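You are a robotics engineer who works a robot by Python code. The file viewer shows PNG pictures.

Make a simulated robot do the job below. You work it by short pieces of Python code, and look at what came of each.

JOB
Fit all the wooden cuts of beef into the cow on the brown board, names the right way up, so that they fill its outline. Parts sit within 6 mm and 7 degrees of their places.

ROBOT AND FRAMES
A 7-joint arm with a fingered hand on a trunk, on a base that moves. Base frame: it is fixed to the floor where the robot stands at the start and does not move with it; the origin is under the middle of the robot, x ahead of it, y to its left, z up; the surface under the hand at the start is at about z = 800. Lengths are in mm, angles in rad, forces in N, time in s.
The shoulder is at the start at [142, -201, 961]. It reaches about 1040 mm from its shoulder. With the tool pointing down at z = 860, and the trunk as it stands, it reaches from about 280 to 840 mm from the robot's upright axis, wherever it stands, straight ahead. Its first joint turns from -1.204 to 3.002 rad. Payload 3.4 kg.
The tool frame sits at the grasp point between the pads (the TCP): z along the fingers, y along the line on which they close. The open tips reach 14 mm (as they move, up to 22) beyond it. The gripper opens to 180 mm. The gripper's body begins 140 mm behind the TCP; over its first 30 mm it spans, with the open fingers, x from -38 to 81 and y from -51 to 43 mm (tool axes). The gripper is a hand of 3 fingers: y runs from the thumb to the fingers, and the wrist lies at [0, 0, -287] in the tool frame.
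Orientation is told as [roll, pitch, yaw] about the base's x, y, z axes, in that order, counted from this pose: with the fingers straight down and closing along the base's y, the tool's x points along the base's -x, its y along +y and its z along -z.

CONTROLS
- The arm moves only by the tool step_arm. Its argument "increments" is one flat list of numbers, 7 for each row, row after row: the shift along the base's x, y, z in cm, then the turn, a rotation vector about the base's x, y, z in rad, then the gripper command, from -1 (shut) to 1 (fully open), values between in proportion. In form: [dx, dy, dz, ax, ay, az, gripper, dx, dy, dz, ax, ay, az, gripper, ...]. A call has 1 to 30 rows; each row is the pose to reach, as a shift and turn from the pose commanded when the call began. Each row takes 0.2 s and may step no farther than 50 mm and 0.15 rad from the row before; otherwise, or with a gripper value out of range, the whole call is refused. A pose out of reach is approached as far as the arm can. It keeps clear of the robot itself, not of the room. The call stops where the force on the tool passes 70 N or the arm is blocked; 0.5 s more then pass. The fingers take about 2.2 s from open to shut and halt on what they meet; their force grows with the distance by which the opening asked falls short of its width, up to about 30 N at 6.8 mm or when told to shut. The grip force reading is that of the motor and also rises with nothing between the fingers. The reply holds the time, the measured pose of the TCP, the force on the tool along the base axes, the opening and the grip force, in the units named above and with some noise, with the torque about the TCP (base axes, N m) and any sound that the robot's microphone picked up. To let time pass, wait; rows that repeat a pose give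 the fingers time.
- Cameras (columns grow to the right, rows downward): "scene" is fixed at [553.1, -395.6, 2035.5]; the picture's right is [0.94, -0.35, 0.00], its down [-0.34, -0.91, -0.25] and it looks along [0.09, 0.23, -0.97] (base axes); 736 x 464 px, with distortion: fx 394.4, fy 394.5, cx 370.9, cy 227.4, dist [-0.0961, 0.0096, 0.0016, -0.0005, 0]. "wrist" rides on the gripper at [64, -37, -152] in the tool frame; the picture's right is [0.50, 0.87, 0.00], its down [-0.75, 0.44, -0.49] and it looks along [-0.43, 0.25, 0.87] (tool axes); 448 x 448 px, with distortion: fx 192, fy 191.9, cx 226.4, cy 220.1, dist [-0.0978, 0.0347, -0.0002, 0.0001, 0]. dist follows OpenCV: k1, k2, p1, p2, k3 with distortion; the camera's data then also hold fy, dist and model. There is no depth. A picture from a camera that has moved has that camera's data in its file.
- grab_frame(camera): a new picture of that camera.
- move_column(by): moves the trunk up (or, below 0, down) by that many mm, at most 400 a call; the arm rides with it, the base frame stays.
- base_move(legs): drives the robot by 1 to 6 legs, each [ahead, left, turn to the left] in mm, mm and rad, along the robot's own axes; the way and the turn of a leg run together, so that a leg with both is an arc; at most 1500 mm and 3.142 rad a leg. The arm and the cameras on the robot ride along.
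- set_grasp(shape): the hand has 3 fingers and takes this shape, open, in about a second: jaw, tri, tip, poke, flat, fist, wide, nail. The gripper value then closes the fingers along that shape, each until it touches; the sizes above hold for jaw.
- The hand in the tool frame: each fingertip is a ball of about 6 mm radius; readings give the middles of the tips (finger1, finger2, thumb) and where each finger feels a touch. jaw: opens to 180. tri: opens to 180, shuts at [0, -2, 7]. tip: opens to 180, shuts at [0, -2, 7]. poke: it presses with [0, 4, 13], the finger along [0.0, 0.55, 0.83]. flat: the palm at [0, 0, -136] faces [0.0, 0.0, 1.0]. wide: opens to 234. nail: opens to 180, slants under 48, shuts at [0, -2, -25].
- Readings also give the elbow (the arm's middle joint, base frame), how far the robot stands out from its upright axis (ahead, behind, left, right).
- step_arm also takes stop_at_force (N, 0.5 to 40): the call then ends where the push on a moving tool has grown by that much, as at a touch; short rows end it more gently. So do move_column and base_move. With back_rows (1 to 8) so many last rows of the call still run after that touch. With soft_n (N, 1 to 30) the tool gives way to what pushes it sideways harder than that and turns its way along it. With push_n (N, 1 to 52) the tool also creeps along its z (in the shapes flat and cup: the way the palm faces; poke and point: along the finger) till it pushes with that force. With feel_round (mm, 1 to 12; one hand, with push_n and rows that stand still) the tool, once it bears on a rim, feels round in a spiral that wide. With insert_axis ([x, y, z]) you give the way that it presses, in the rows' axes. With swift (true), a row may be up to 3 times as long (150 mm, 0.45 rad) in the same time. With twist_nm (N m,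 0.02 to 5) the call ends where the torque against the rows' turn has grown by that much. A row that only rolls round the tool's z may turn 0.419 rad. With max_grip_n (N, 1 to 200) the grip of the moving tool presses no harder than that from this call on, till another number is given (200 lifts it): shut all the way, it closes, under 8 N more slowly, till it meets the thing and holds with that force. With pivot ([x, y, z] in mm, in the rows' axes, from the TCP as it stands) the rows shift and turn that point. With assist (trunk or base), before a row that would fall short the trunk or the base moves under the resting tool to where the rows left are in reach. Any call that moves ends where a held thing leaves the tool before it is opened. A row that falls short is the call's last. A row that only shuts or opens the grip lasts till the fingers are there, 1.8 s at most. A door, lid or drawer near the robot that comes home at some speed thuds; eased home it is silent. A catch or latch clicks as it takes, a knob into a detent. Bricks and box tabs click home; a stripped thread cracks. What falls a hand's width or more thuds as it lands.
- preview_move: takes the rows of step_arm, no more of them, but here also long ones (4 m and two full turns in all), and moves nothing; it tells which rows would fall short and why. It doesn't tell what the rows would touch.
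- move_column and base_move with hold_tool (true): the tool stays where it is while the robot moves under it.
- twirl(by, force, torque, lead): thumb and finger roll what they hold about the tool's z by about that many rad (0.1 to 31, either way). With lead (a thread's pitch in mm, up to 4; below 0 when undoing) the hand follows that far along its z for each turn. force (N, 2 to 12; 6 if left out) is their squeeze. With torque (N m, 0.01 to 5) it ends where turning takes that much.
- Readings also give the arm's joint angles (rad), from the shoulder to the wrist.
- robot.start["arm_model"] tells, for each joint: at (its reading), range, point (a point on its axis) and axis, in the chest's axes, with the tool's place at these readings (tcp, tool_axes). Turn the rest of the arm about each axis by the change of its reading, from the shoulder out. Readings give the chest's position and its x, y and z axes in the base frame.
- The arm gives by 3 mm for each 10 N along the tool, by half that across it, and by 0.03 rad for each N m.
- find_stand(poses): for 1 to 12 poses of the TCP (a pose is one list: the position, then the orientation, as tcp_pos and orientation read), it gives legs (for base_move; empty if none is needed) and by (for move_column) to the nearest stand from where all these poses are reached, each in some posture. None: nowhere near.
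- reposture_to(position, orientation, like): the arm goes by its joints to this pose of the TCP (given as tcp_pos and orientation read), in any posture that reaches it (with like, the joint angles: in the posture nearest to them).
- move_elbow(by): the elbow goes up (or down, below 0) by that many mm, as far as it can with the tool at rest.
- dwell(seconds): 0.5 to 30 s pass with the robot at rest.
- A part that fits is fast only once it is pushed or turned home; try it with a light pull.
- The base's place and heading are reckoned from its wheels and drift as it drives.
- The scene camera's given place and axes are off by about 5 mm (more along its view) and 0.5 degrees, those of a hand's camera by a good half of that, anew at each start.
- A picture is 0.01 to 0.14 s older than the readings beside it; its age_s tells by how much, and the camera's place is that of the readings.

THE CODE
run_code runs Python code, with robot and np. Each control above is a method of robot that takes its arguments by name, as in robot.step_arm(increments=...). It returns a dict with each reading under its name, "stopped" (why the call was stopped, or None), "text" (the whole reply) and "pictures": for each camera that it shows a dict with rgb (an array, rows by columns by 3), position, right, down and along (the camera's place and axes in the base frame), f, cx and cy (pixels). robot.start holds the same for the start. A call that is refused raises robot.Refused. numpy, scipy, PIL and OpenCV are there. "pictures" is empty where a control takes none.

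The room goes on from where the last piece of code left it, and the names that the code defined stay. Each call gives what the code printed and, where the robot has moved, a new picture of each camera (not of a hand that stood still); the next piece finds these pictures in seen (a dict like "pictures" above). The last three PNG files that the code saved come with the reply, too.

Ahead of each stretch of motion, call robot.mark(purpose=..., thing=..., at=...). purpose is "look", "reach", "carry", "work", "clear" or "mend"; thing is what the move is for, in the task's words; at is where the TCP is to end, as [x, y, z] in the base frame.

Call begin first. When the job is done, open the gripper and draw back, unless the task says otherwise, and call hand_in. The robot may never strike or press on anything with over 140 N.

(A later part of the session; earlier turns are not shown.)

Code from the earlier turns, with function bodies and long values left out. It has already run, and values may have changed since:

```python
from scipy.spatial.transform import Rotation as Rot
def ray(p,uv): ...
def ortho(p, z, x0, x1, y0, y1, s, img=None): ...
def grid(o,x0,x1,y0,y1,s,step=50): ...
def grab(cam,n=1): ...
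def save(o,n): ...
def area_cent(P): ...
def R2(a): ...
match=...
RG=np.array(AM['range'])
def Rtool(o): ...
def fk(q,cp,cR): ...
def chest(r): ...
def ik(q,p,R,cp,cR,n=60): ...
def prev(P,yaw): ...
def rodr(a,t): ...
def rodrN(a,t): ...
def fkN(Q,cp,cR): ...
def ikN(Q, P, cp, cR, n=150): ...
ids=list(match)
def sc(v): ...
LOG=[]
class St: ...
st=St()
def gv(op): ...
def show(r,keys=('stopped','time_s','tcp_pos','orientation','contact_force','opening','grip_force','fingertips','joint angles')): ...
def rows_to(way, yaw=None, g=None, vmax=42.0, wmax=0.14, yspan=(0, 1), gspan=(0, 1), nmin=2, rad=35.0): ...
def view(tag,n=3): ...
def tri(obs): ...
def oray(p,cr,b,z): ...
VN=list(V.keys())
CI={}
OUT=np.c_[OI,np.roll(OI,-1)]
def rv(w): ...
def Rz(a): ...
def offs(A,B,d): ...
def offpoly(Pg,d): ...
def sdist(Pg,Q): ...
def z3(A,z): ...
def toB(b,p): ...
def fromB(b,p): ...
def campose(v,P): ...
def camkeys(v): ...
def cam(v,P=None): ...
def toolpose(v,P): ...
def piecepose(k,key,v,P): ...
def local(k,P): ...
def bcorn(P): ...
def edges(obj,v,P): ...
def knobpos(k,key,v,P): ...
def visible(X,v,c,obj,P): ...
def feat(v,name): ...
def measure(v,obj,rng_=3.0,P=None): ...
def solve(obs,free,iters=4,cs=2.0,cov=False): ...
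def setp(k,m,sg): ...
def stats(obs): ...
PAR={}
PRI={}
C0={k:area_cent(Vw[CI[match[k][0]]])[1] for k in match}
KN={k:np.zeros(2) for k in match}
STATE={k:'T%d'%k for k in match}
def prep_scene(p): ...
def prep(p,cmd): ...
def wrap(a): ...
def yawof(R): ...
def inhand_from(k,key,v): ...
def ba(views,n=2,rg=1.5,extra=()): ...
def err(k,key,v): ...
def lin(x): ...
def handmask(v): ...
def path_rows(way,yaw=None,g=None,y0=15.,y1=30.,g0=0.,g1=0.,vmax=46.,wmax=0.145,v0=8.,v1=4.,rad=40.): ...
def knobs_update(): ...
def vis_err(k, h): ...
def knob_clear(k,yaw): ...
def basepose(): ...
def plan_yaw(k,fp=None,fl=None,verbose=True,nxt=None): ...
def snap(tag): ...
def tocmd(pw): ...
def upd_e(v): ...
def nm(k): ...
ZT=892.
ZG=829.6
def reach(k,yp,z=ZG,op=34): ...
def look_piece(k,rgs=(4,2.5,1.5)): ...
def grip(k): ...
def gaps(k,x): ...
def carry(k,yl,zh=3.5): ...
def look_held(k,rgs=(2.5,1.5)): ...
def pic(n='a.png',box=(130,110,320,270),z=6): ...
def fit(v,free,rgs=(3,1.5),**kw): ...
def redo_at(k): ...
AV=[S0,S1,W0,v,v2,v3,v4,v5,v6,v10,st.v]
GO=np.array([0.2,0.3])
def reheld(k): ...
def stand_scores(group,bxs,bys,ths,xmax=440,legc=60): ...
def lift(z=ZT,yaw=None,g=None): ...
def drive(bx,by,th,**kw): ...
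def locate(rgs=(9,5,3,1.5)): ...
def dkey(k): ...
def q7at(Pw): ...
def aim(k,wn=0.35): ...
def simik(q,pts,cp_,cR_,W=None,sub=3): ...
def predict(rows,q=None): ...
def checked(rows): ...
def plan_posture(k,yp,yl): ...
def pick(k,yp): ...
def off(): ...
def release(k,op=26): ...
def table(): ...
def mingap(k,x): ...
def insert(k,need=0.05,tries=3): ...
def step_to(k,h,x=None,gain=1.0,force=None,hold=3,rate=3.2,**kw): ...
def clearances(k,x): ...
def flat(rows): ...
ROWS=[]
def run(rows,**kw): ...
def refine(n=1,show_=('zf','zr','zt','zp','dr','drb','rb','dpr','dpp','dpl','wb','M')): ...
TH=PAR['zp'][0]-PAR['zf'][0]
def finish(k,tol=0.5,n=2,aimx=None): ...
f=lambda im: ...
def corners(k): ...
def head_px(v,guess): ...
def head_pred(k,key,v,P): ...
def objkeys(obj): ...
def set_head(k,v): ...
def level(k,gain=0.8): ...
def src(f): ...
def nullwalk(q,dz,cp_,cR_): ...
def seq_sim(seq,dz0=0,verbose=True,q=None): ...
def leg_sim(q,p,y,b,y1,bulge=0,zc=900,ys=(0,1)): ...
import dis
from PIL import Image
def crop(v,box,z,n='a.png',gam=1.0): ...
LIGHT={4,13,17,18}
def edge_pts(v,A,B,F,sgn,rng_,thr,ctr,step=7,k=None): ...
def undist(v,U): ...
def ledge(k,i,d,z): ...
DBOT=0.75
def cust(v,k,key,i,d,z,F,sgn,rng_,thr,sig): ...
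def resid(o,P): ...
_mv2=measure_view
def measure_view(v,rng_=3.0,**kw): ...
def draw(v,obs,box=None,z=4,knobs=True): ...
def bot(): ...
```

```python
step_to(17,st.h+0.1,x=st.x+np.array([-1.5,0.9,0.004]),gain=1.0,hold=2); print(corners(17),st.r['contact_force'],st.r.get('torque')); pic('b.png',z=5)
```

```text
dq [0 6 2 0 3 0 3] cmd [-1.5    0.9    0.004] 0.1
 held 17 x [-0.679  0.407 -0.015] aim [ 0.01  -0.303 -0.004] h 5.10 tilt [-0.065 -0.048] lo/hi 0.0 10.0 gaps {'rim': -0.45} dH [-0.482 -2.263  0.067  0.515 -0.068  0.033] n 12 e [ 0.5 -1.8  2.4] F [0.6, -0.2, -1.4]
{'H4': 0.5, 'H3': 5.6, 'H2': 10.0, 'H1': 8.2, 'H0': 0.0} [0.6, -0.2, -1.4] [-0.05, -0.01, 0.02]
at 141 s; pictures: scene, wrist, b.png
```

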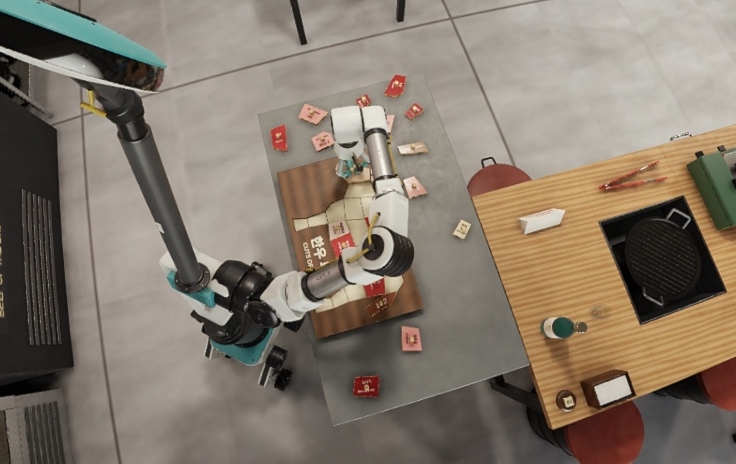

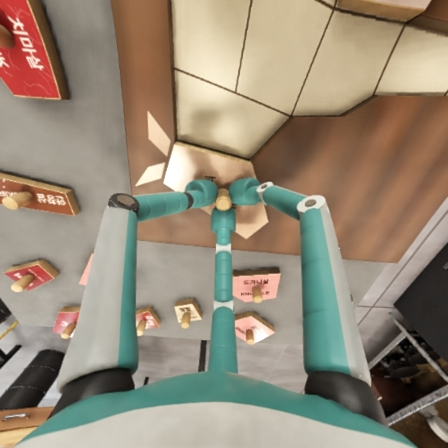

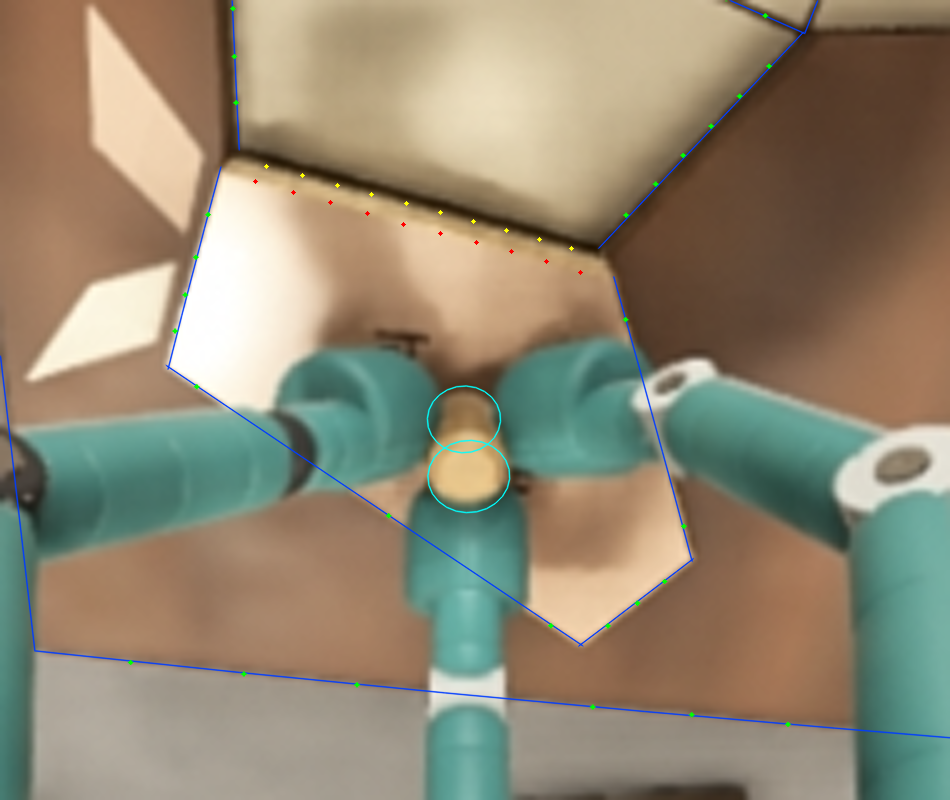

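```python
step_to(17,2.0,x=st.x+np.array([0.0,0.0,0.006]),gain=1.0,force=4,rate=1.5,hold=2); print(corners(17),st.r['contact_force'],st.r.get('torque')); pic('b.png',z=5)
```

```text
dq [-1  1 -4  8 -8 -9  0] cmd [0.    0.    0.006] -3.1
 held 17 x [-0.573  0.444 -0.012] aim [ 0.01  -0.303 -0.004] h 0.96 tilt [-0.028 -0.012] lo/hi -1.0 2.7 gaps {'rim': -0.37} dH [-0.083 -2.109  0.06   0.077 -0.012  0.017] n 14 e [ 0.3 -2.1  1.8] F [1.8, -0.3, 0.3]
{'H4': -0.5, 'H3': 1.4, 'H2': 2.7, 'H1': 1.8, 'H0': -1.0} [1.8, -0.3, 0.3] [-0.01, -0.02, 0.01]
at 142 s; pictures: scene, wrist, b.png
```

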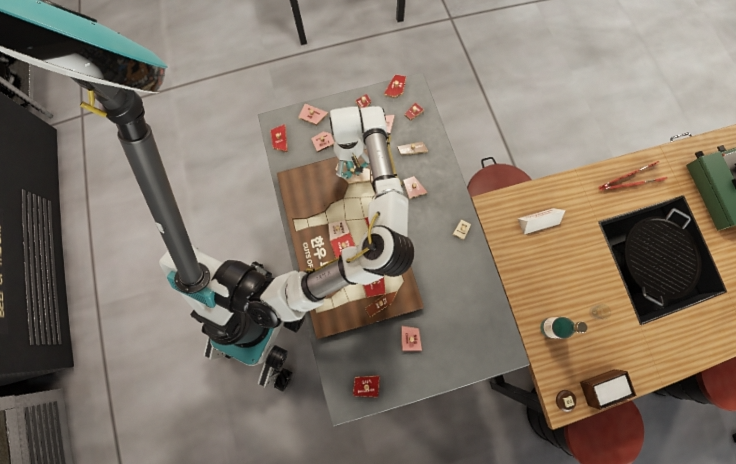

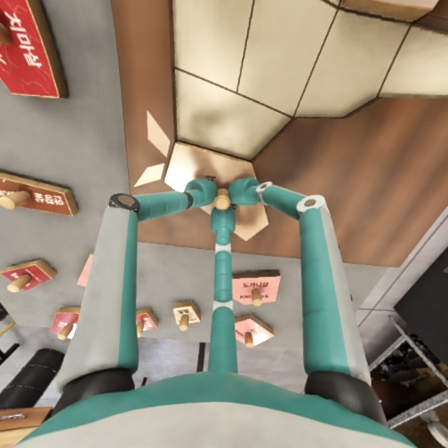

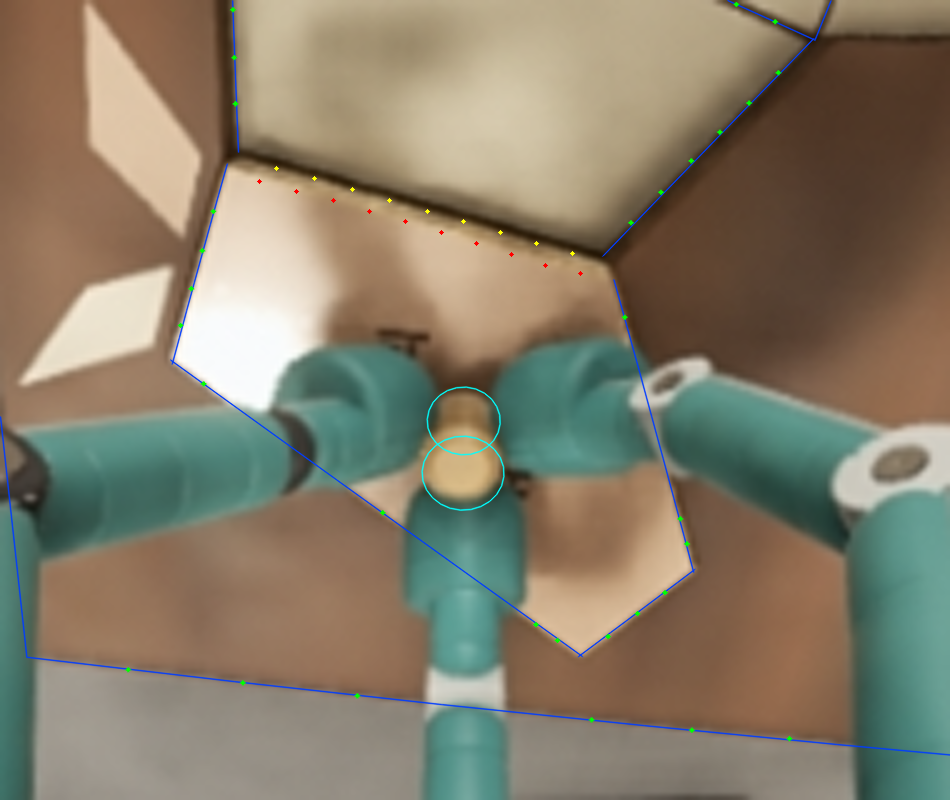

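```python
v=release(17); AV.append(st.v); pic('b.png',z=4); table()
print(PAR[st.B],basepose(),st.r['robot x, y, heading'],st.r['joint angles'])
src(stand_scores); print(ids); print({k:PAR[STATE[k]].round(1).tolist() for k in STATE if STATE[k][0]=='T'})
```

```text
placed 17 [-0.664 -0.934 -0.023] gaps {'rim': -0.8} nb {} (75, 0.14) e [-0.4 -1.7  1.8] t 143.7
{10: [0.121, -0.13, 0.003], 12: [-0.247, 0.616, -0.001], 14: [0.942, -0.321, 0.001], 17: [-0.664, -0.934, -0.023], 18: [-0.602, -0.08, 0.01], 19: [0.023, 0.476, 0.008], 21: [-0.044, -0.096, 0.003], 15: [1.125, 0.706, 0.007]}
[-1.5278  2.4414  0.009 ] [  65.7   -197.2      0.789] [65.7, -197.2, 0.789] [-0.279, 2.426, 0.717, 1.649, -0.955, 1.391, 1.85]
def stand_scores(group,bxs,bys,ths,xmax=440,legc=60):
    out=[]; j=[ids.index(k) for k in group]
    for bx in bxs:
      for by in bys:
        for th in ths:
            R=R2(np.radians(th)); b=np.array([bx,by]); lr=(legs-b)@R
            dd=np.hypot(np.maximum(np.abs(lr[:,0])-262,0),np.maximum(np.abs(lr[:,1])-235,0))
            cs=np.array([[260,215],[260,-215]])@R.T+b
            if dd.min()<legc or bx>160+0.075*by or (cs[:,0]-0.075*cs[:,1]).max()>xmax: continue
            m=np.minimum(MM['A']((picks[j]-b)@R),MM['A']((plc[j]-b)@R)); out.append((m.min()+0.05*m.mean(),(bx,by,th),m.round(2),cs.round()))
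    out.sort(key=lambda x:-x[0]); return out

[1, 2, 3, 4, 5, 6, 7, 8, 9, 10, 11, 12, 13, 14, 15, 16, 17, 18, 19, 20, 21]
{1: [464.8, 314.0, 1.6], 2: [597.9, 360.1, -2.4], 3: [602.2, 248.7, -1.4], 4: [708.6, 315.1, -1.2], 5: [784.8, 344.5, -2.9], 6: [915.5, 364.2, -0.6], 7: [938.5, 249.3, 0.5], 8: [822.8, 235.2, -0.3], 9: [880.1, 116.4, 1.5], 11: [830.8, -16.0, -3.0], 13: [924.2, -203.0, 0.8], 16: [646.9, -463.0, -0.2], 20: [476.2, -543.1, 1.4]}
at 144 s; pictures: scene, wrist, b.png
```

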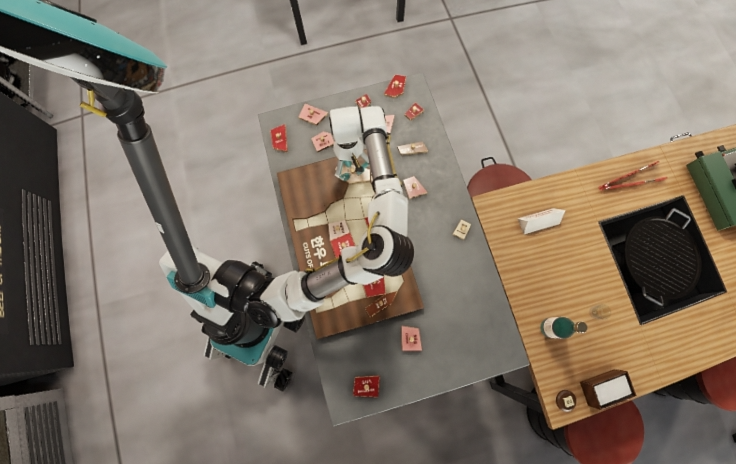

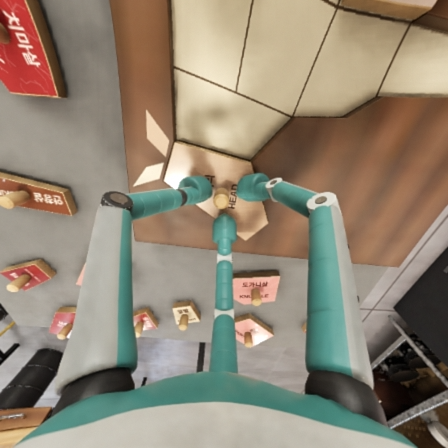

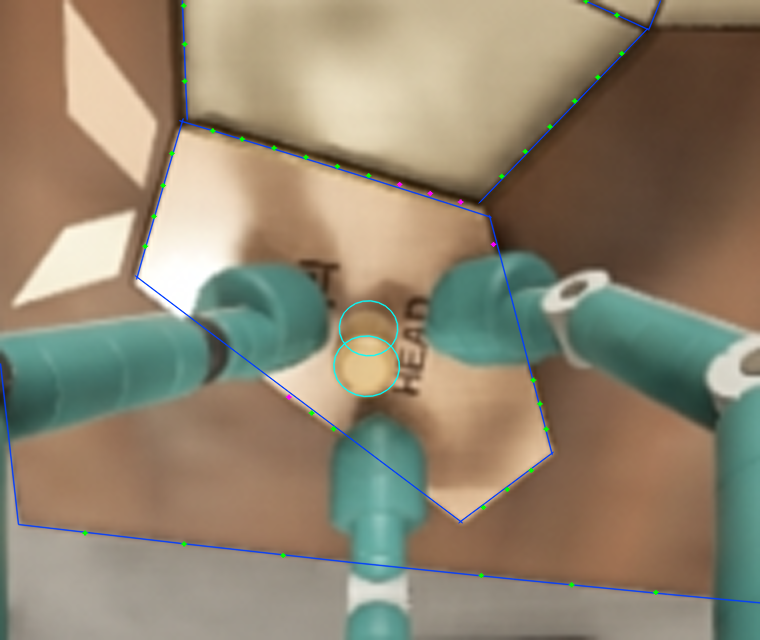

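```python
def edge_open(k,i,state):
    ci=CI[match[k][0]]; a,b=ci[i],ci[(i+1)%len(ci)]
    if (((OUT[:,0]==a)&(OUT[:,1]==b))|((OUT[:,0]==b)&(OUT[:,1]==a))).any(): return False
    return not any(j!=k and key[0]=='P' and a in CI[match[j][0]] and b in CI[match[j][0]] for j,key in state.items())
def measure_view(v,rng_=3.0,**kw):
    ob=_mv2(v,rng_,**kw)
    if v['kind']!='wrist': return ob
    for k,key in v['state'].items():
        if key[0] not in 'HP' or k not in LIGHT: continue
        R,t=piecepose(k,key,v,PAR); cl=R.T@(campose(v,PAR)[1]-t); fac=[]
        if np.linalg.norm(cl)>330: 
            ob[:]=[o for o in ob if o['obj']!=('piece',k,key)]; continue
        for i in range(len(local(k,PAR))):
            a,b,n=ledge(k,i,0,0); s=-(cl[:2]-a[:2])@n
            if s>2:
                fac.append(i)
                ob+=cust(v,k,key,i,PAR['dpp'][0],0,feat(v,'MG'),1,min(rng_+1,3.5),2.2,.35)
                zb=min((R@a+t)[2],(R@b+t)[2])-TH
                if s>20 and key[0]=='H' and (zb>PAR['zp'][0] or edge_open(k,i,v['state'])): ob+=cust(v,k,key,i,DBOT,-TH,feat(v,'L'),1,min(rng_+1,3.5),8,.5)
        for o in list(ob):
            if o['obj']==('piece',k,key):
                kp=~np.isin(o['i'],fac)
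                for f_ in('i','u','m','sig'): o[f_]=o[f_][kp]
                if not kp.any(): ob[:]=[x for x in ob if x is not o]
    return ob
setp('P17',[*(C0[17]+[-.57,.44]),-.012],[.8,.8,.03]); st.ob=fit(st.v,['P17'],(2.5,1.5)); upd_e(st.v); table(); pic('b.png',z=4)
rest=[1,2,3,4,5,6,7,8,9,11,13,16,20]
for g in ([1,2,3,4,8,9,11],[5,6,7],[1,2,3,4,5,6,7,8,9,11],[13,16,20],[13,7,9,11],[13,4,7,8,9,11,5],[16,20,13,9,11]):
    o=stand_scores(g,range(-40,181,20),range(-40,440,20),range(-10,50,5)); print(g)
    for x in o[:2]: print('   ',round(x[0],2),x[1],x[2])
for s_ in [(10,290,25),(70,350,30),(60,200,35),(120,120,10),(120,200,15),(100,260,20)]:
    o=stand_scores(rest,[s_[0]],[s_[1]],[s_[2]],xmax=999,legc=0); print(s_,dict(zip(rest,o[0][2].tolist())) if o else None)
```

```text
{10: [0.121, -0.13, 0.003], 12: [-0.247, 0.616, -0.001], 14: [0.942, -0.321, 0.001], 17: [-0.406, 0.357, -0.003], 18: [-0.602, -0.08, 0.01], 19: [0.023, 0.476, 0.008], 21: [-0.044, -0.096, 0.003], 15: [1.125, 0.706, 0.007]}
[1, 2, 3, 4, 8, 9, 11]
    0.23 (0, 300, 25) [0.26 0.28 0.28 0.23 0.25 0.22 0.28]
    0.22 (0, 280, 25) [0.28 0.24 0.27 0.25 0.22 0.21 0.28]
[5, 6, 7]
    0.13 (60, 380, 25) [0.15 0.12 0.15]
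    0.12 (40, 420, 25) [0.22 0.13 0.11]
[1, 2, 3, 4, 5, 6, 7, 8, 9, 11]
    0.08 (40, 380, 25) [0.08 0.32 0.26 0.09 0.19 0.07 0.11 0.28 0.3  0.23]
    0.07 (40, 420, 25) [0.06 0.32 0.29 0.07 0.22 0.13 0.11 0.26 0.31 0.25]
[13, 16, 20]
    0.2 (140, 180, 5) [0.18 0.41 0.31]
    0.2 (140, 160, 5) [0.18 0.39 0.3 ]
[13, 7, 9, 11]
    -0.0 (120, 300, 15) [-0.   -0.01  0.29  0.24]
    -0.01 (100, 280, 20) [-0.02  0.04  0.27  0.2 ]
[13, 4, 7, 8, 9, 11, 5]
    -0.0 (120, 300, 15) [-0.    0.05 -0.01  0.22  0.29  0.24  0.08]
    -0.01 (100, 280, 20) [-0.02  0.06  0.04  0.26  0.27  0.2   0.1 ]
[16, 20, 13, 9, 11]
    0.13 (120, 240, 10) [0.43 0.34 0.12 0.11 0.33]
    0.1 (140, 260, 10) [0.42 0.34 0.09 0.18 0.29]
(10, 290, 25) {1: 0.25, 2: 0.27, 3: 0.26, 4: 0.22, 5: 0.17, 6: -0.2, 7: -0.19, 8: 0.25, 9: 0.25, 11: 0.27, 13: -0.2, 16: -0.2, 20: -0.2}
(70, 350, 30) {1: -0.01, 2: 0.22, 3: -0.2, 4: -0.2, 5: -0.2, 6: 0.2, 7: 0.01, 8: 0.18, 9: 0.19, 11: 0.11, 13: -0.2, 16: -0.2, 20: -0.2}
(60, 200, 35) {1: 0.19, 2: 0.23, 3: 0.03, 4: -0.01, 5: -0.2, 6: 0.03, 7: 0.16, 8: 0.26, 9: 0.15, 11: 0.07, 13: -0.2, 16: 0.27, 20: -0.2}
(120, 120, 10) {1: -0.2, 2: -0.2, 3: -0.2, 4: -0.2, 5: -0.2, 6: -0.2, 7: -0.2, 8: -0.2, 9: -0.2, 11: 0.21, 13: 0.17, 16: 0.39, 20: 0.24}
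(120, 200, 15) {1: -0.2, 2: -0.2, 3: 0.12, 4: -0.2, 5: -0.2, 6: -0.2, 7: -0.2, 8: 0.03, 9: 0.17, 11: 0.28, 13: -0.03, 16: 0.39, 20: 0.25}
(100, 260, 20) {1: 0.14, 2: 0.1, 3: 0.18, 4: 0.0, 5: 0.09, 6: -0.2, 7: -0.04, 8: 0.23, 9: 0.28, 11: 0.21, 13: -0.04, 16: 0.28, 20: -0.2}
at 144 s; pictures: b.png
```

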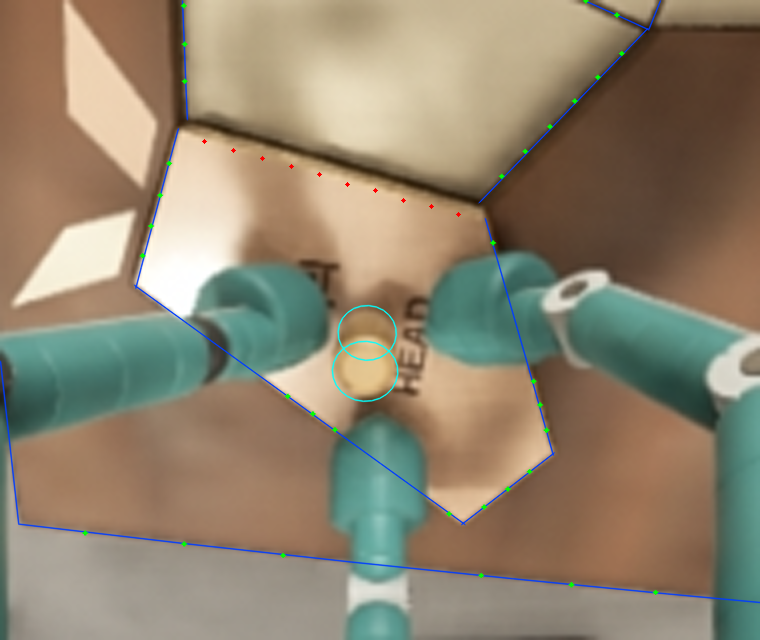

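```python
robot.mark(purpose='clear',thing=nm(17),at=[float(st.p[0]),float(st.p[1]),ZT]); lift(g=gv(34))
T=PAR['T4']; robot.mark(purpose='reach',thing=nm(4),at=[float(T[0]),float(T[1]),ZG])
drive(5,295,25); v=locate(); Image.fromarray(np.array(draw(v,st.ob,(0,0,448,448),2))).save('a.png'); show(st.r)
```

```text
leg [239. 441.] -0.362
None [5.3, 303.7, 0.448] [659.3, 378.8, 894.6] [0.001, 0.013, 0.758] 148.3 [0.2, -0.7, 0.1]
drift [-7.5392  4.0091 -0.0014] {'piece': (96, 0.12)} [ 0.0005 -0.0008 -0.0001 -0.0338  0.0088 -0.602 ]
{'stopped': None, 'time_s': 148.3, 'tcp_pos': [659.3, 378.8, 894.6], 'orientation': [0.001, 0.013, 0.758], 'contact_force': [0.2, -0.7, 0.1], 'opening': 34.6, 'grip_force': 0.0, 'fingertips': [[20.1, 10.8, 7.3], [-19.0, 11.4, 6.7], [0.0, -22.6, 6.8]], 'joint angles': [-0.237, 2.436, 0.756, 1.592, -0.916, 1.485, 1.827]}
at 148 s; pictures: scene, wrist, a.png
```

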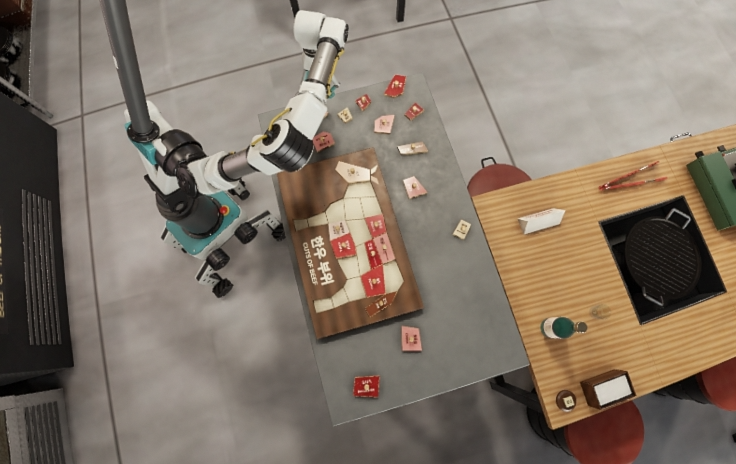

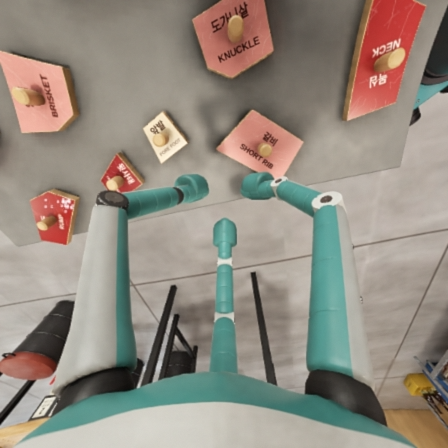

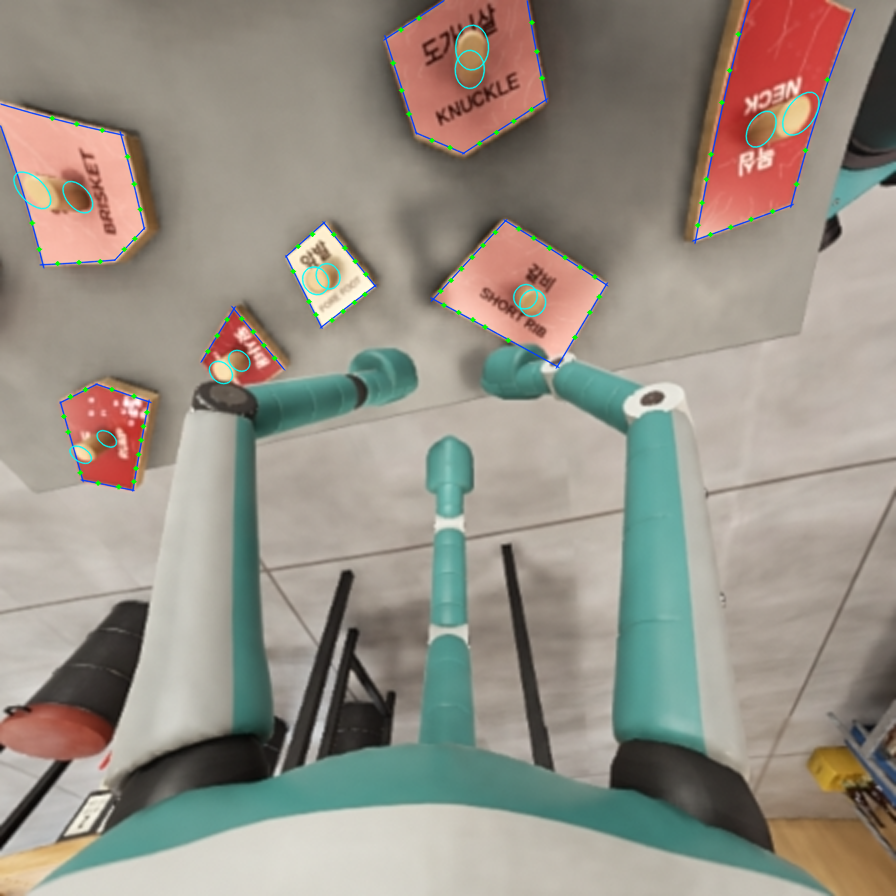

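```python
AV.append(st.v)
for l in LOG:
    if 126<l['time_s']<137: print(l['time_s'],l['tcp_pos'],l['opening'],l['fingertips'])
print(GO,KN[17],KN[18],{k:np.round(KN[k],1).tolist() for k in rest})
def circ(f):
    f=np.array(f)[:,:2]; c=np.linalg.solve(2*(f[1:]-f[0]),(f[1:]**2).sum(1)-(f[0]**2).sum()); a=np.sort(np.degrees(np.arctan2(*(f-c).T[::-1]))); return c.round(1),round(float(np.linalg.norm(f[0]-c)),1),np.diff(np.r_[a,a[0]+360]).round()
last=None
for l in LOG:
    if l['opening']<16 and (last is None or l['time_s']-last>3): print(l['time_s'],l['grip_force'],circ(l['fingertips'])); last=l['time_s']
dis.dis(grip,depth=0) if False else None
for ch,kw in ROWS[-9:-5]: print([(p.round(1).tolist(),round(g,2)) for p,y,g in ch[-4:]],kw)
```

```text
129.8 [791.0, -531.5, 830.0] 34.6 [[20.6, 11.2, 6.9], [-19.9, 10.9, 6.4], [0.1, -23.9, 6.9]]
131.4 [789.2, -532.4, 828.9] 11.4 [[10.5, 6.1, 7.3], [-7.3, 4.4, 7.7], [0.4, -12.3, 6.7]]
136.1 [661.5, 95.0, 863.4] 12.5 [[10.1, 5.4, 5.6], [-5.2, 3.6, 7.0], [-0.3, -13.5, 6.2]]
[0.2 0.3] [-2.881  -0.1277] [-0.7609  0.031 ] {1: [-1.6, 0.4], 2: [-1.0, 0.7], 3: [0.1, -0.2], 4: [-0.9, -1.8], 5: [0.3, 0.2], 6: [-0.2, 0.9], 7: [-1.9, -1.1], 8: [-1.5, -0.1], 9: [-0.3, 0.5], 11: [0.2, 0.5], 13: [0.3, 0.4], 16: [-1.5, 0.5], 20: [-1.3, 1.1]}
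8.5 15.2 (array([-0.1, -0.8]), 10.3, array([130., 109., 121.]))
12.3 15.0 (array([ 0.1, -0.8]), 10.3, array([126., 108., 127.]))
15.4 15.1 (array([-0.1, -0.9]), 10.2, array([116., 115., 129.]))
22.1 14.6 (array([-0.3,  3. ]), 10.5, array([111., 146., 103.]))
27.8 15.2 (array([-0.2,  2.2]), 9.8, array([115., 135., 110.]))
31.0 15.5 (array([-0.2,  2.2]), 9.8, array([115., 135., 110.]))
40.9 15.3 (array([0.5, 1.1]), 10.2, array([117., 122., 121.]))
45.1 15.1 (array([0.5, 1.1]), 10.2, array([117., 122., 121.]))
50.4 14.8 (array([0.5, 1.1]), 10.2, array([117., 122., 121.]))
57.4 10.2 (array([ 0.9, -0.1]), 10.4, array([133., 112., 115.]))
62.6 10.8 (array([-0. ,  0.7]), 10.3, array([120., 121., 119.]))
71.1 14.4 (array([1. , 0.1]), 9.9, array([130., 121., 108.]))
76.9 14.9 (array([1. , 0.1]), 9.9, array([130., 121., 108.]))
85.9 14.5 (array([-0. ,  0.7]), 10.4, array([118., 128., 115.]))
92.3 10.9 (array([-0.4,  0.1]), 11.1, array([125., 110., 125.]))
96.3 10.4 (array([-0.6, -0.3]), 10.7, array([116., 118., 126.]))
100.1 11.0 (array([-1.1, -1. ]), 10.3, array([115., 113., 132.]))
104.1 11.2 (array([-0.1, -0.6]), 10.3, array([122., 119., 119.]))
108.5 10.5 (array([ 0.3, -0.5]), 10.6, array([124., 119., 117.]))
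115.9 7.6 (array([-0.8,  1.2]), 11.0, array([106., 131., 123.]))
120.5 11.3 (array([-0.9,  1.6]), 10.7, array([113., 130., 117.]))
123.9 11.1 (array([-1.3,  1.2]), 10.6, array([113., 128., 119.]))
131.4 8.0 (array([ 2.2, -1.3]), 11.1, array([141., 107., 112.]))
136.1 11.5 (array([ 3.4, -3.2]), 10.9, array([161.,  90., 109.]))
140.3 7.9 (array([ 2.6, -2.7]), 11.2, array([152., 101., 107.]))
[([790.2, -529.3, 826.8], -0.73), ([790.2, -529.3, 826.8], -1.0), ([790.2, -529.3, 826.8], -1.0)] {'max_grip_n': 11}
[([661.8, 96.5, 879.9], -1.0), ([661.8, 96.5, 869.6], -1.0), ([661.8, 96.5, 863.9], -1.0), ([661.8, 96.5, 860.8], -1.0)] {}
[([660.9, 96.3, 856.3], -1.0), ([660.9, 96.3, 856.3], -1.0), ([660.9, 96.3, 856.3], -1.0), ([660.9, 96.3, 856.3], -1.0)] {}
[([661.3, 97.3, 848.5], -1.0), ([661.3, 97.3, 848.5], -1.0), ([661.3, 97.3, 848.5], -1.0), ([661.3, 97.3, 848.5], -1.0)] {'stop_at_force': 3.5}
at 148 s; pictures: none, as the robot has not moved
```

```python
PL={}
for k in (4,1,5,3,11,9,2,8):
    yp,yl=plan_yaw(k); PL[k]=(k,yp,yl); plan_posture(k,yp,yl); a=aim(k); print('    aim',a.round(3),gaps(k,a),C0[k].round())
print(local(4,PAR).round(1),[VN[i] for i in CI[match[4][0]]])
```

```text
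piece 4 front foot yaw now 0.76 pick 1.06 place 2.27 vis 0.38 clear 86.0 q7 1.42 -0.31 margins [0.35 0.23] [0.  0.2]
   pick [-0.33  2.28  0.72  1.56 -1.06  1.45  1.39] margin 0.28 j2 elbow [ 515.   15. 1152.]
   place [ 0.42  1.1   1.12  2.16 -1.4   2.75  0.15] margin -0.75 j6 elbow [ 388. -131.  823.]
    aim [ 0.313 -0.039  0.001] {'rim': 0.42} [445. -10.]
piece 1 neck yaw now 0.76 pick 0.94 place -0.70 vis 0.25 clear 18.8 q7 2.12 2.64 margins [0.24 0.5 ] [0.1 0. ]
   pick [-0.03  2.17  0.74  2.27 -1.02  1.39  2.07] margin 0.24 j4 elbow [ 459.  -43. 1171.]
   place [ 0.44  1.56  0.47  1.63 -1.54  2.08  2.78] margin -0.07 j6 elbow [ 411. -151.  983.]
    aim [-0.293 -0.773  0.002] {'rim': 0.73, 17: 1.77} [661.  31.]
piece 5 hind shank yaw now 0.76 pick 0.90 place 3.84 vis 0.41 clear 73.0 q7 1.44 -2.67 margins [0.22 0.22] [0.1 0.1]
   pick [-0.47  2.44  0.73  1.23 -0.98  1.46  1.39] margin 0.12 j2 elbow [ 545.   80. 1149.]
   place [-0.26  1.12  1.91  1.47 -2.42  2.56 -2.92] margin -0.56 j6 elbow [ 291. -181.  866.]
    aim [ 0.466  0.089 -0.002] {'rim': 0.51} [ 485. -275.]
piece 3 knuckle yaw now 0.76 pick 0.95 place 2.36 vis 0.34 clear 28.6 q7 1.63 -1.15 margins [0.51 0.31] [0.  0.1]
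   pick [-0.07  2.01  0.64  1.95 -1.16  1.55  1.67] margin 0.46 j6 elbow [ 460.  -79. 1119.]
   place [-0.1   1.2   1.72  1.42 -2.46  2.52 -1.38] margin -0.51 j6 elbow [ 327. -174.  874.]
    aim [ 0.591  0.229 -0.   ] {'rim': 0.74, 14: 1.23} [ 537. -264.]
piece 11 flank yaw now 0.76 pick 0.75 place 3.75 vis 0.30 clear 26.6 q7 0.82 -2.35 margins [0.48 0.31] [0.  0.1]
   pick [-0.26  1.99  0.54  0.93 -1.21  1.64  0.88] margin 0.37 j6 elbow [ 480.  -75. 1088.]
   place [ 0.15  1.17  1.49  1.59 -2.39  2.63 -2.59] margin -0.62 j6 elbow [ 353. -159.  852.]
    aim [ 0.538 -0.136  0.   ] {'rim': 1.0, 14: 1.59, 19: 1.2} [ 546. -194.]
piece 9 flap yaw now 0.76 pick 1.90 place 0.35 vis 0.28 clear 6.6 q7 -0.16 1.06 margins [0.33 0.38] [0.1 0. ]
   pick [-0.54  2.21  0.76  0.82 -1.12  1.6  -0.12] margin 0.35 j2 elbow [ 537.    5. 1096.]
   place [ 0.37  1.22  1.24  1.5  -2.46  2.59  0.82] margin -0.58 j6 elbow [ 385. -148.  864.]
    aim [-0.024  0.112 -0.002] {14: 1.49, 19: 0.7, 21: 0.67} [ 592. -186.]
piece 2 ribs yaw now 0.76 pick 0.26 place 2.62 vis 0.25 clear 22.2 q7 2.56 -0.97 margins [0.35 0.42] [0. 0.]
   pick [-0.16  2.37  0.62  1.87 -0.95  1.31  2.44] margin 0.19 j2 elbow [ 487.   27. 1200.]
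   place [ 0.31  1.26  1.06  1.61 -2.03  2.47 -0.98] margin -0.47 j6 elbow [ 388. -151.  879.]
    aim [-0.1    0.363  0.003] {10: 1.75, 12: 0.63, 18: 1.18, 19: 0.8, 21: 1.38} [613. -97.]
piece 8 brisket yaw now 0.76 pick 0.71 place 1.05 vis 0.28 clear 26.8 q7 1.39 0.87 margins [0.32 0.41] [0.1 0. ]
   pick [-0.43  2.3   0.65  1.14 -1.02  1.5   1.37] margin 0.26 j2 elbow [ 532.   27. 1134.]
   place [ 0.46  1.22  0.88  1.87 -1.76  2.54  1.01] margin -0.54 j6 elbow [ 403. -139.  863.]
    aim [ 0.579 -0.264 -0.001] {'rim': 0.82, 18: 0.55} [564. -12.]
[[-19.8  23.8]
 [-22.9 -20.5]
 [ 21.2 -21. ]
 [ 23.    9.8]] ['F4', 'F3', 'F2', 'F1']
at 148 s; pictures: none, as the robot has not moved
```

```python
cp_,cR_=chest(st.r)
def ends(k): return tocmd([*PAR[STATE[k]][:2],830]),tocmd([*C0[k],850])
for k in (4,1,5,3,11,9,2,8):
    _,yp,yl=PL[k]; a,b=ends(k); q1,s=leg_sim(st.r['joint angles'],st.p,st.yaw,a,yp); print(k,'pick',s)
    for dz in (20,40,70):
        q=nullwalk(q1,dz,cp_,cR_); q2,s=leg_sim(q,a,yp,b,yl); print('    ',dz,'q2 %.2f'%q[1],s)
```

```text
4 pick [-0.33  2.28  0.72  1.56 -1.06  1.45  1.39] end 0.28 j2 path 0.13 j2 elbow [ 515.   15. 1152.] minz 1152
     20 q2 2.33 [ 0.61  1.02  1.02  2.17 -1.45  2.87  0.17] end -0.86 j6 path -0.86 j6 elbow [ 413. -105.  802.] minz 802
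     40 q2 2.39 [ 0.82  0.94  0.91  2.17 -1.4   3.    0.29] end -0.99 j6 path -0.99 j6 elbow [443. -77. 793.] minz 793
     70 q2 2.48 [ 1.8   2.25 -0.97  2.19 -1.21  1.86 -0.23] end 0.14 j6 path 0.04 j6 elbow [ 159. -193. 1026.] minz 1026
1 pick [-0.03  2.17  0.74  2.27 -1.02  1.39  2.07] end 0.24 j4 path 0.13 j2 elbow [ 459.  -43. 1171.] minz 1171
     20 q2 2.22 [ 0.82  1.45  0.18  1.64 -1.64  2.17  2.79] end -0.17 j6 path -0.17 j6 elbow [ 411. -151.  986.] minz 986
     40 q2 2.28 [ 0.8   1.89 -0.25  1.65 -1.25  1.71  2.72] end 0.29 j7 path 0.24 j6 elbow [ 367. -153. 1086.] minz 1086
     70 q2 2.37 [ 0.64  2.18 -0.4   1.67 -0.98  1.42  2.58] end 0.39 j2 path 0.20 j2 elbow [ 341. -116. 1180.] minz 1180
5 pick [-0.47  2.44  0.73  1.23 -0.98  1.46  1.39] end 0.12 j2 path 0.08 j2 elbow [ 545.   80. 1149.] minz 1149
     20 q2 2.49 [-0.21  1.11  1.87  1.49 -2.46  2.56 -2.94] end -0.56 j6 path -0.69 j6 elbow [ 293. -177.  855.] minz 855
     40 q2 2.55 [-0.19  1.11  1.87  1.5  -2.48  2.57 -2.96] end -0.57 j6 path -0.70 j6 elbow [ 296. -176.  854.] minz 854
     70 q2 2.67 [ 1.72  2.29 -1.12  1.42 -1.43  1.84 -2.63] end 0.17 j6 path -0.13 j2 elbow [ 155. -190. 1041.] minz 1041
3 pick [-0.07  2.01  0.64  1.95 -1.16  1.55  1.67] end 0.46 j6 path 0.13 j2 elbow [ 460.  -79. 1119.] minz 1119
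     20 q2 2.06 [-0.06  1.18  1.69  1.44 -2.48  2.52 -1.4 ] end -0.51 j6 path -0.68 j6 elbow [ 327. -171.  864.] minz 864
     40 q2 2.12 [-0.04  1.18  1.68  1.44 -2.5   2.53 -1.41] end -0.52 j6 path -0.69 j6 elbow [ 330. -170.  863.] minz 863
     70 q2 2.21 [ 1.69  2.16 -1.07  1.36 -1.46  1.84 -1.09] end 0.16 j6 path -0.01 j6 elbow [ 201. -196. 1038.] minz 1011
11 pick [-0.26  1.99  0.54  0.93 -1.21  1.64  0.88] end 0.37 j6 path 0.13 j2 elbow [ 480.  -75. 1088.] minz 1088
     20 q2 2.05 [ 1.62  2.18 -1.04  1.54 -1.36  1.8  -2.29] end 0.21 j6 path -0.20 j6 elbow [ 200. -193. 1053.] minz 1003
     40 q2 2.12 [ 1.63  2.18 -1.04  1.54 -1.37  1.8  -2.29] end 0.20 j6 path 0.11 j6 elbow [ 200. -193. 1051.] minz 1051
     70 q2 2.23 [ 1.52  2.22 -1.04  1.54 -1.29  1.72 -2.31] end 0.29 j6 path 0.20 j6 elbow [ 195. -186. 1078.] minz 1078
9 pick [-0.54  2.21  0.76  0.82 -1.12  1.6  -0.12] end 0.35 j2 path 0.13 j2 elbow [ 537.    5. 1096.] minz 1096
     20 q2 2.26 [ 1.53  2.06 -0.96  1.44 -1.4   1.82  1.14] end 0.19 j6 path -0.09 j6 elbow [ 250. -192. 1053.] minz 1000
     40 q2 2.33 [ 1.18  2.21 -0.94  1.46 -1.13  1.57  1.06] end 0.36 j2 path 0.18 j2 elbow [ 240. -166. 1132.] minz 1132
     70 q2 2.45 [ 0.74  2.45 -1.08  1.52 -0.66  1.23  0.81] end 0.11 j2 path 0.07 j2 elbow [ 264.  -88. 1240.] minz 1183
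2 pick [-0.16  2.37  0.62  1.87 -0.95  1.31  2.44] end 0.19 j2 path 0.13 j2 elbow [ 487.   27. 1200.] minz 1200
     20 q2 2.43 [ 0.39  1.22  1.02  1.63 -2.1   2.51 -1.01] end -0.50 j6 path -0.51 j6 elbow [ 393. -144.  862.] minz 862
     40 q2 2.49 [ 0.46  1.2   0.99  1.64 -2.15  2.54 -1.04] end -0.53 j6 path -0.54 j6 elbow [ 399. -138.  856.] minz 856
     70 q2 2.60 [ 1.48  1.99 -0.86  1.61 -1.36  1.8  -0.88] end 0.21 j6 path -0.05 j2 elbow [ 275. -189. 1052.] minz 1034
8 pick [-0.43  2.3   0.65  1.14 -1.02  1.5   1.37] end 0.26 j2 path 0.13 j2 elbow [ 532.   27. 1134.] minz 1134
     20 q2 2.36 [ 0.63  1.13  0.81  1.9  -1.9   2.66  0.94] end -0.65 j6 path -0.65 j6 elbow [ 421. -114.  831.] minz 831
     40 q2 2.42 [ 1.35  2.08 -0.76  1.9  -1.23  1.71  0.93] end 0.30 j6 path 0.10 j2 elbow [ 257. -182. 1086.] minz 1086
     70 q2 2.54 [ 1.07  2.29 -0.74  1.91 -1.04  1.45  0.81] end 0.28 j2 path -0.01 j2 elbow [ 236. -145. 1171.] minz 1171
at 148 s; pictures: none, as the robot has not moved
```

```python
pairs=[]; j=len(LOG)-1
for i in range(len(ROWS)-1,0,-1):
    ch=ROWS[i][0]; jj=j
    while jj>0 and np.linalg.norm(np.array(LOG[jj]['tcp_pos'])-ch[-1][0])>9 and j-jj<3: jj-=1
    if np.linalg.norm(np.array(LOG[jj]['tcp_pos'])-ch[-1][0])>9: j-=1; continue
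    if np.linalg.norm(np.array(LOG[jj]['tcp_pos'])-LOG[jj-1]['tcp_pos'])>100 and len(ch)>6: pairs.append((ch,LOG[jj-1],LOG[jj]))
    j=jj-1
    if j<1: break
print(len(pairs),len(ROWS),len(LOG))
def simik2(q,pts,cp_,cR_,m0=.3,gain=.3,pw=1,sub=2):
    q=np.array(q,float); p0,R0_,_,_=fk(q,cp_,cR_); out=[]; last=(np.zeros(3),0.)
    for dp,dy in pts:
        for t in np.arange(1,sub+1)/sub:
            P=p0+last[0]+(dp-last[0])*t; R=Rz(last[1]+(dy-last[1])*t)@R0_
            for it in range(2):
                pp,RR,pt,ax=fk(q,cp_,cR_); e=np.r_[(P-pp)/1000,Rot.from_matrix(R@RR.T).as_rotvec()]; J=np.r_[np.cross(ax,pp-pt).T/1000,ax.T]; Jp=J.T@np.linalg.inv(J@J.T+1e-6*np.eye(6))
                g=(np.maximum(0,m0-(q-RG[:,0]))**pw-np.maximum(0,m0-(RG[:,1]-q))**pw)*gain/m0**(pw-1)
                q=q+Jp@e+(np.eye(7)-Jp@J)@g
        last=(dp,dy); out.append((q.copy(),pt[3]))
    return out
def test(**kw):
    E=[]
    for ch,l0,l1 in pairs:
        p0=np.array(l0['tcp_pos']); y0=ch[0][1]+wrap(l0['orientation'][2]-ch[0][1]); dd=np.array(l1['tcp_pos'])-ch[-1][0]
        o=simik2(l0['joint angles'],[(p+dd-p0,y-y0) for p,y,g in ch],*chest(l0),**kw); E.append(np.abs(o[-1][0]-l1['joint angles']).max())
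    return np.array(E)
import time; t0=time.time()
print(0,test(gain=0).round(2),time.time()-t0)
for m0,gain in((.2,.3),(.3,.1),(.3,.3),(.4,.1),(.3,1.)):
    print(m0,gain,test(m0=m0,gain=gain).round(2))
```

```text
5 32 79
0 [0.54 0.08 0.08 0.05 0.22] 0.4276306629180908
0.2 0.3 [0.16 0.08 0.04 0.1  0.05]
0.3 0.1 [0.31 0.06 0.02 0.05 0.08]
0.3 0.3 [0.04 0.02 0.06 0.05 0.06]
0.4 0.1 [0.24 0.01 0.05 0.05 0.03]
0.3 1.0 [0.27 0.01 0.1  0.1  0.07]
at 148 s; pictures: none, as the robot has not moved
```

```python
def simik(q,pts,cp_,cR_,W=None,sub=2): return simik2(q,pts,cp_,cR_,m0=.3,gain=.3,sub=2)
def leg_sim(q,p,y,b,y1,bulge=0,zc=900):
    cp_,cR_=chest(st.r); up=np.array([p[0],p[1],zc]); ov=np.array([b[0],b[1],zc]); d=ov-up; nrm=np.array([d[1],-d[0],0])/np.linalg.norm(d); n=int(max(np.linalg.norm(d)/44,abs(y1-y)/.14))+2
    pts=[((up-p)*t,0) for t in(.2,.6,1)]+[(up+d*t+nrm*bulge*(1-abs(2*t-1))-p,(y1-y)*t) for t in np.linspace(0,1,n)[1:]]+[(ov+(b-ov)*t-p,y1-y) for t in(.5,.8,.95,1,1,1)]
    o=simik(q,pts,cp_,cR_); Q=np.array([x[0] for x in o]); E=np.array([x[1] for x in o]); mar=np.minimum(Q-RG[:,0],RG[:,1]-Q); st.sim=(mar[-1].min(),mar.min(),np.abs(np.diff(Q,axis=0)).max())
    return Q[-1],'%s end %.2f j%d path %.2f j%d elbow %s minz %.0f step %.2f'%(Q[-1].round(2),mar[-1].min(),mar[-1].argmin()+1,mar.min(),mar.min(0).argmin()+1,E[-1].round(),E[:,2].min(),st.sim[2])
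def plan_posture(k,yp,yl,q=None,p=None,y=None):
    a,b=ends(k); q1,s=leg_sim(st.r['joint angles'] if q is None else q,st.p if p is None else p,st.yaw if y is None else y,a,yp); print('  ',k,'pick ',s); q2,s=leg_sim(q1,a,yp,b,yl); print('  ',k,'place',s); return q2,b,yl
s_=(None,None,None)
for k in (4,1,5,3,11,9,2): s_=plan_posture(*PL[k],*s_)
```

```text
4 pick  [-0.4   2.24  0.85  1.55 -1.13  1.52  1.42] end 0.32 j2 path 0.14 j2 elbow [ 525.   13. 1132.] minz 1132 step 0.16
   4 place [-1.02  1.02  2.04  2.18 -1.28  2.08 -0.14] end -0.08 j6 path -0.58 j6 elbow [ 209. -202.  957.] minz 873 step 0.21
   1 pick  [-0.73  2.05  1.55  2.26 -1.18  1.73  2.28] end 0.26 j4 path -0.16 j6 elbow [ 529.  -30. 1056.] minz 966 step 0.29
   1 place [-0.25  1.55  1.14  1.64 -1.54  2.05  2.78] end -0.04 j6 path -0.12 j6 elbow [ 408. -153.  979.] minz 979 step 0.08
   5 pick  [-0.65  2.35  1.09  1.21 -1.21  1.61  1.46] end 0.21 j2 path -0.12 j6 elbow [ 565.   69. 1100.] minz 983 step 0.13
   5 place [-1.11  0.95  2.04  1.42 -1.68  2.07 -2.62] end -0.06 j6 path -0.44 j6 elbow [ 182. -200.  973.] minz 918 step 0.24
   3 pick  [-0.66  1.89  1.39  1.93 -1.32  1.8   1.76] end 0.21 j6 path -0.18 j6 elbow [ 495.  -78. 1037.] minz 978 step 0.23
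   3 place [-1.06  1.08  2.03  1.36 -1.75  2.09 -1.1 ] end -0.08 j6 path -0.39 j6 elbow [ 231. -202.  969.] minz 930 step 0.28
   11 pick  [-0.8   1.88  1.52  0.92 -1.67  1.88  0.91] end 0.13 j6 path -0.22 j6 elbow [ 499.  -77. 1021.] minz 972 step 0.20
   11 place [-1.06  1.09  2.    1.54 -1.63  2.08 -2.27] end -0.08 j6 path -0.37 j6 elbow [ 236. -202.  968.] minz 939 step 0.16
   9 pick  [-0.81  2.14  1.39  0.81 -1.53  1.78 -0.09] end 0.22 j6 path -0.20 j6 elbow [ 552.    3. 1045.] minz 970 step 0.20
   9 place [-0.95  1.23  1.94  1.44 -1.74  2.13  1.14] end -0.12 j6 path -0.45 j6 elbow [ 291. -195.  960.] minz 919 step 0.17
   2 pick  [-0.74  2.18  1.43  1.84 -1.28  1.71  2.64] end 0.30 j6 path -0.24 j6 elbow [ 552.   12. 1066.] minz 966 step 0.15
   2 place [-0.93  1.3   1.88  1.61 -1.62  2.09 -0.86] end -0.09 j6 path -0.33 j6 elbow [ 318. -189.  963.] minz 941 step 0.24
at 148 s; pictures: none, as the robot has not moved
```

```python
def legrows(p,y,b,y1,bulge=0,zc=900,n=None):
    up=np.array([p[0],p[1],zc]); ov=np.array([b[0],b[1],zc]); d=ov-up; nrm=np.array([d[1],-d[0],0])/np.linalg.norm(d)
    return [(up,y,0.),(up+d/2+nrm*bulge,(y+y1)/2,0.),(ov,y1,0.),(np.array(b,float),y1,0.)]
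for k in (4,5,1):
  _,yp,yl=PL[k]; a,b=ends(k)
  for bu in (0,-100):
    rows=legrows(st.p,st.yaw,a,yp)+legrows(a,yp,b,yl,bu)
    r=robot.preview_move(increments=flat(rows)); print(k,bu,{k_:v for k_,v in r.items() if k_ not in('pictures',)} if (k,bu)==(4,0) else r['text'][:400])
```

```text
4 0 {'stopped': None, 'text': 'every row is in reach\nfingertips at the last pose, as now bent (base frame): [[456.0, -37.0, 843.0], [430.0, -6.0, 843.0], [470.0, 1.0, 843.0]]', 'every row is in reach': '', 'fingertips at the last pose, as now bent (base frame)': [[456.0, -37.0, 843.0], [430.0, -6.0, 843.0], [470.0, 1.0, 843.0]]}
4 -100 every row is in reach
fingertips at the last pose, as now bent (base frame): [[456.0, -37.0, 843.0], [430.0, -6.0, 843.0], [470.0, 1.0, 843.0]]
5 0 every row is in reach
fingertips at the last pose, as now bent (base frame): [[516.0, -275.0, 843.0], [485.0, -301.0, 843.0], [478.0, -261.0, 843.0]]
5 -100 every row is in reach
fingertips at the last pose, as now bent (base frame): [[516.0, -275.0, 843.0], [485.0, -301.0, 843.0], [478.0, -261.0, 843.0]]
1 0 every row is in reach
fingertips at the last pose, as now bent (base frame): [[661.0, 50.0, 843.0], [692.0, 24.0, 843.0], [654.0, 10.0, 843.0]]
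1 -100 every row is in reach
fingertips at the last pose, as now bent (base frame): [[661.0, 50.0, 843.0], [692.0, 24.0, 843.0], [654.0, 10.0, 843.0]]
at 148 s; pictures: scene, wrist
```

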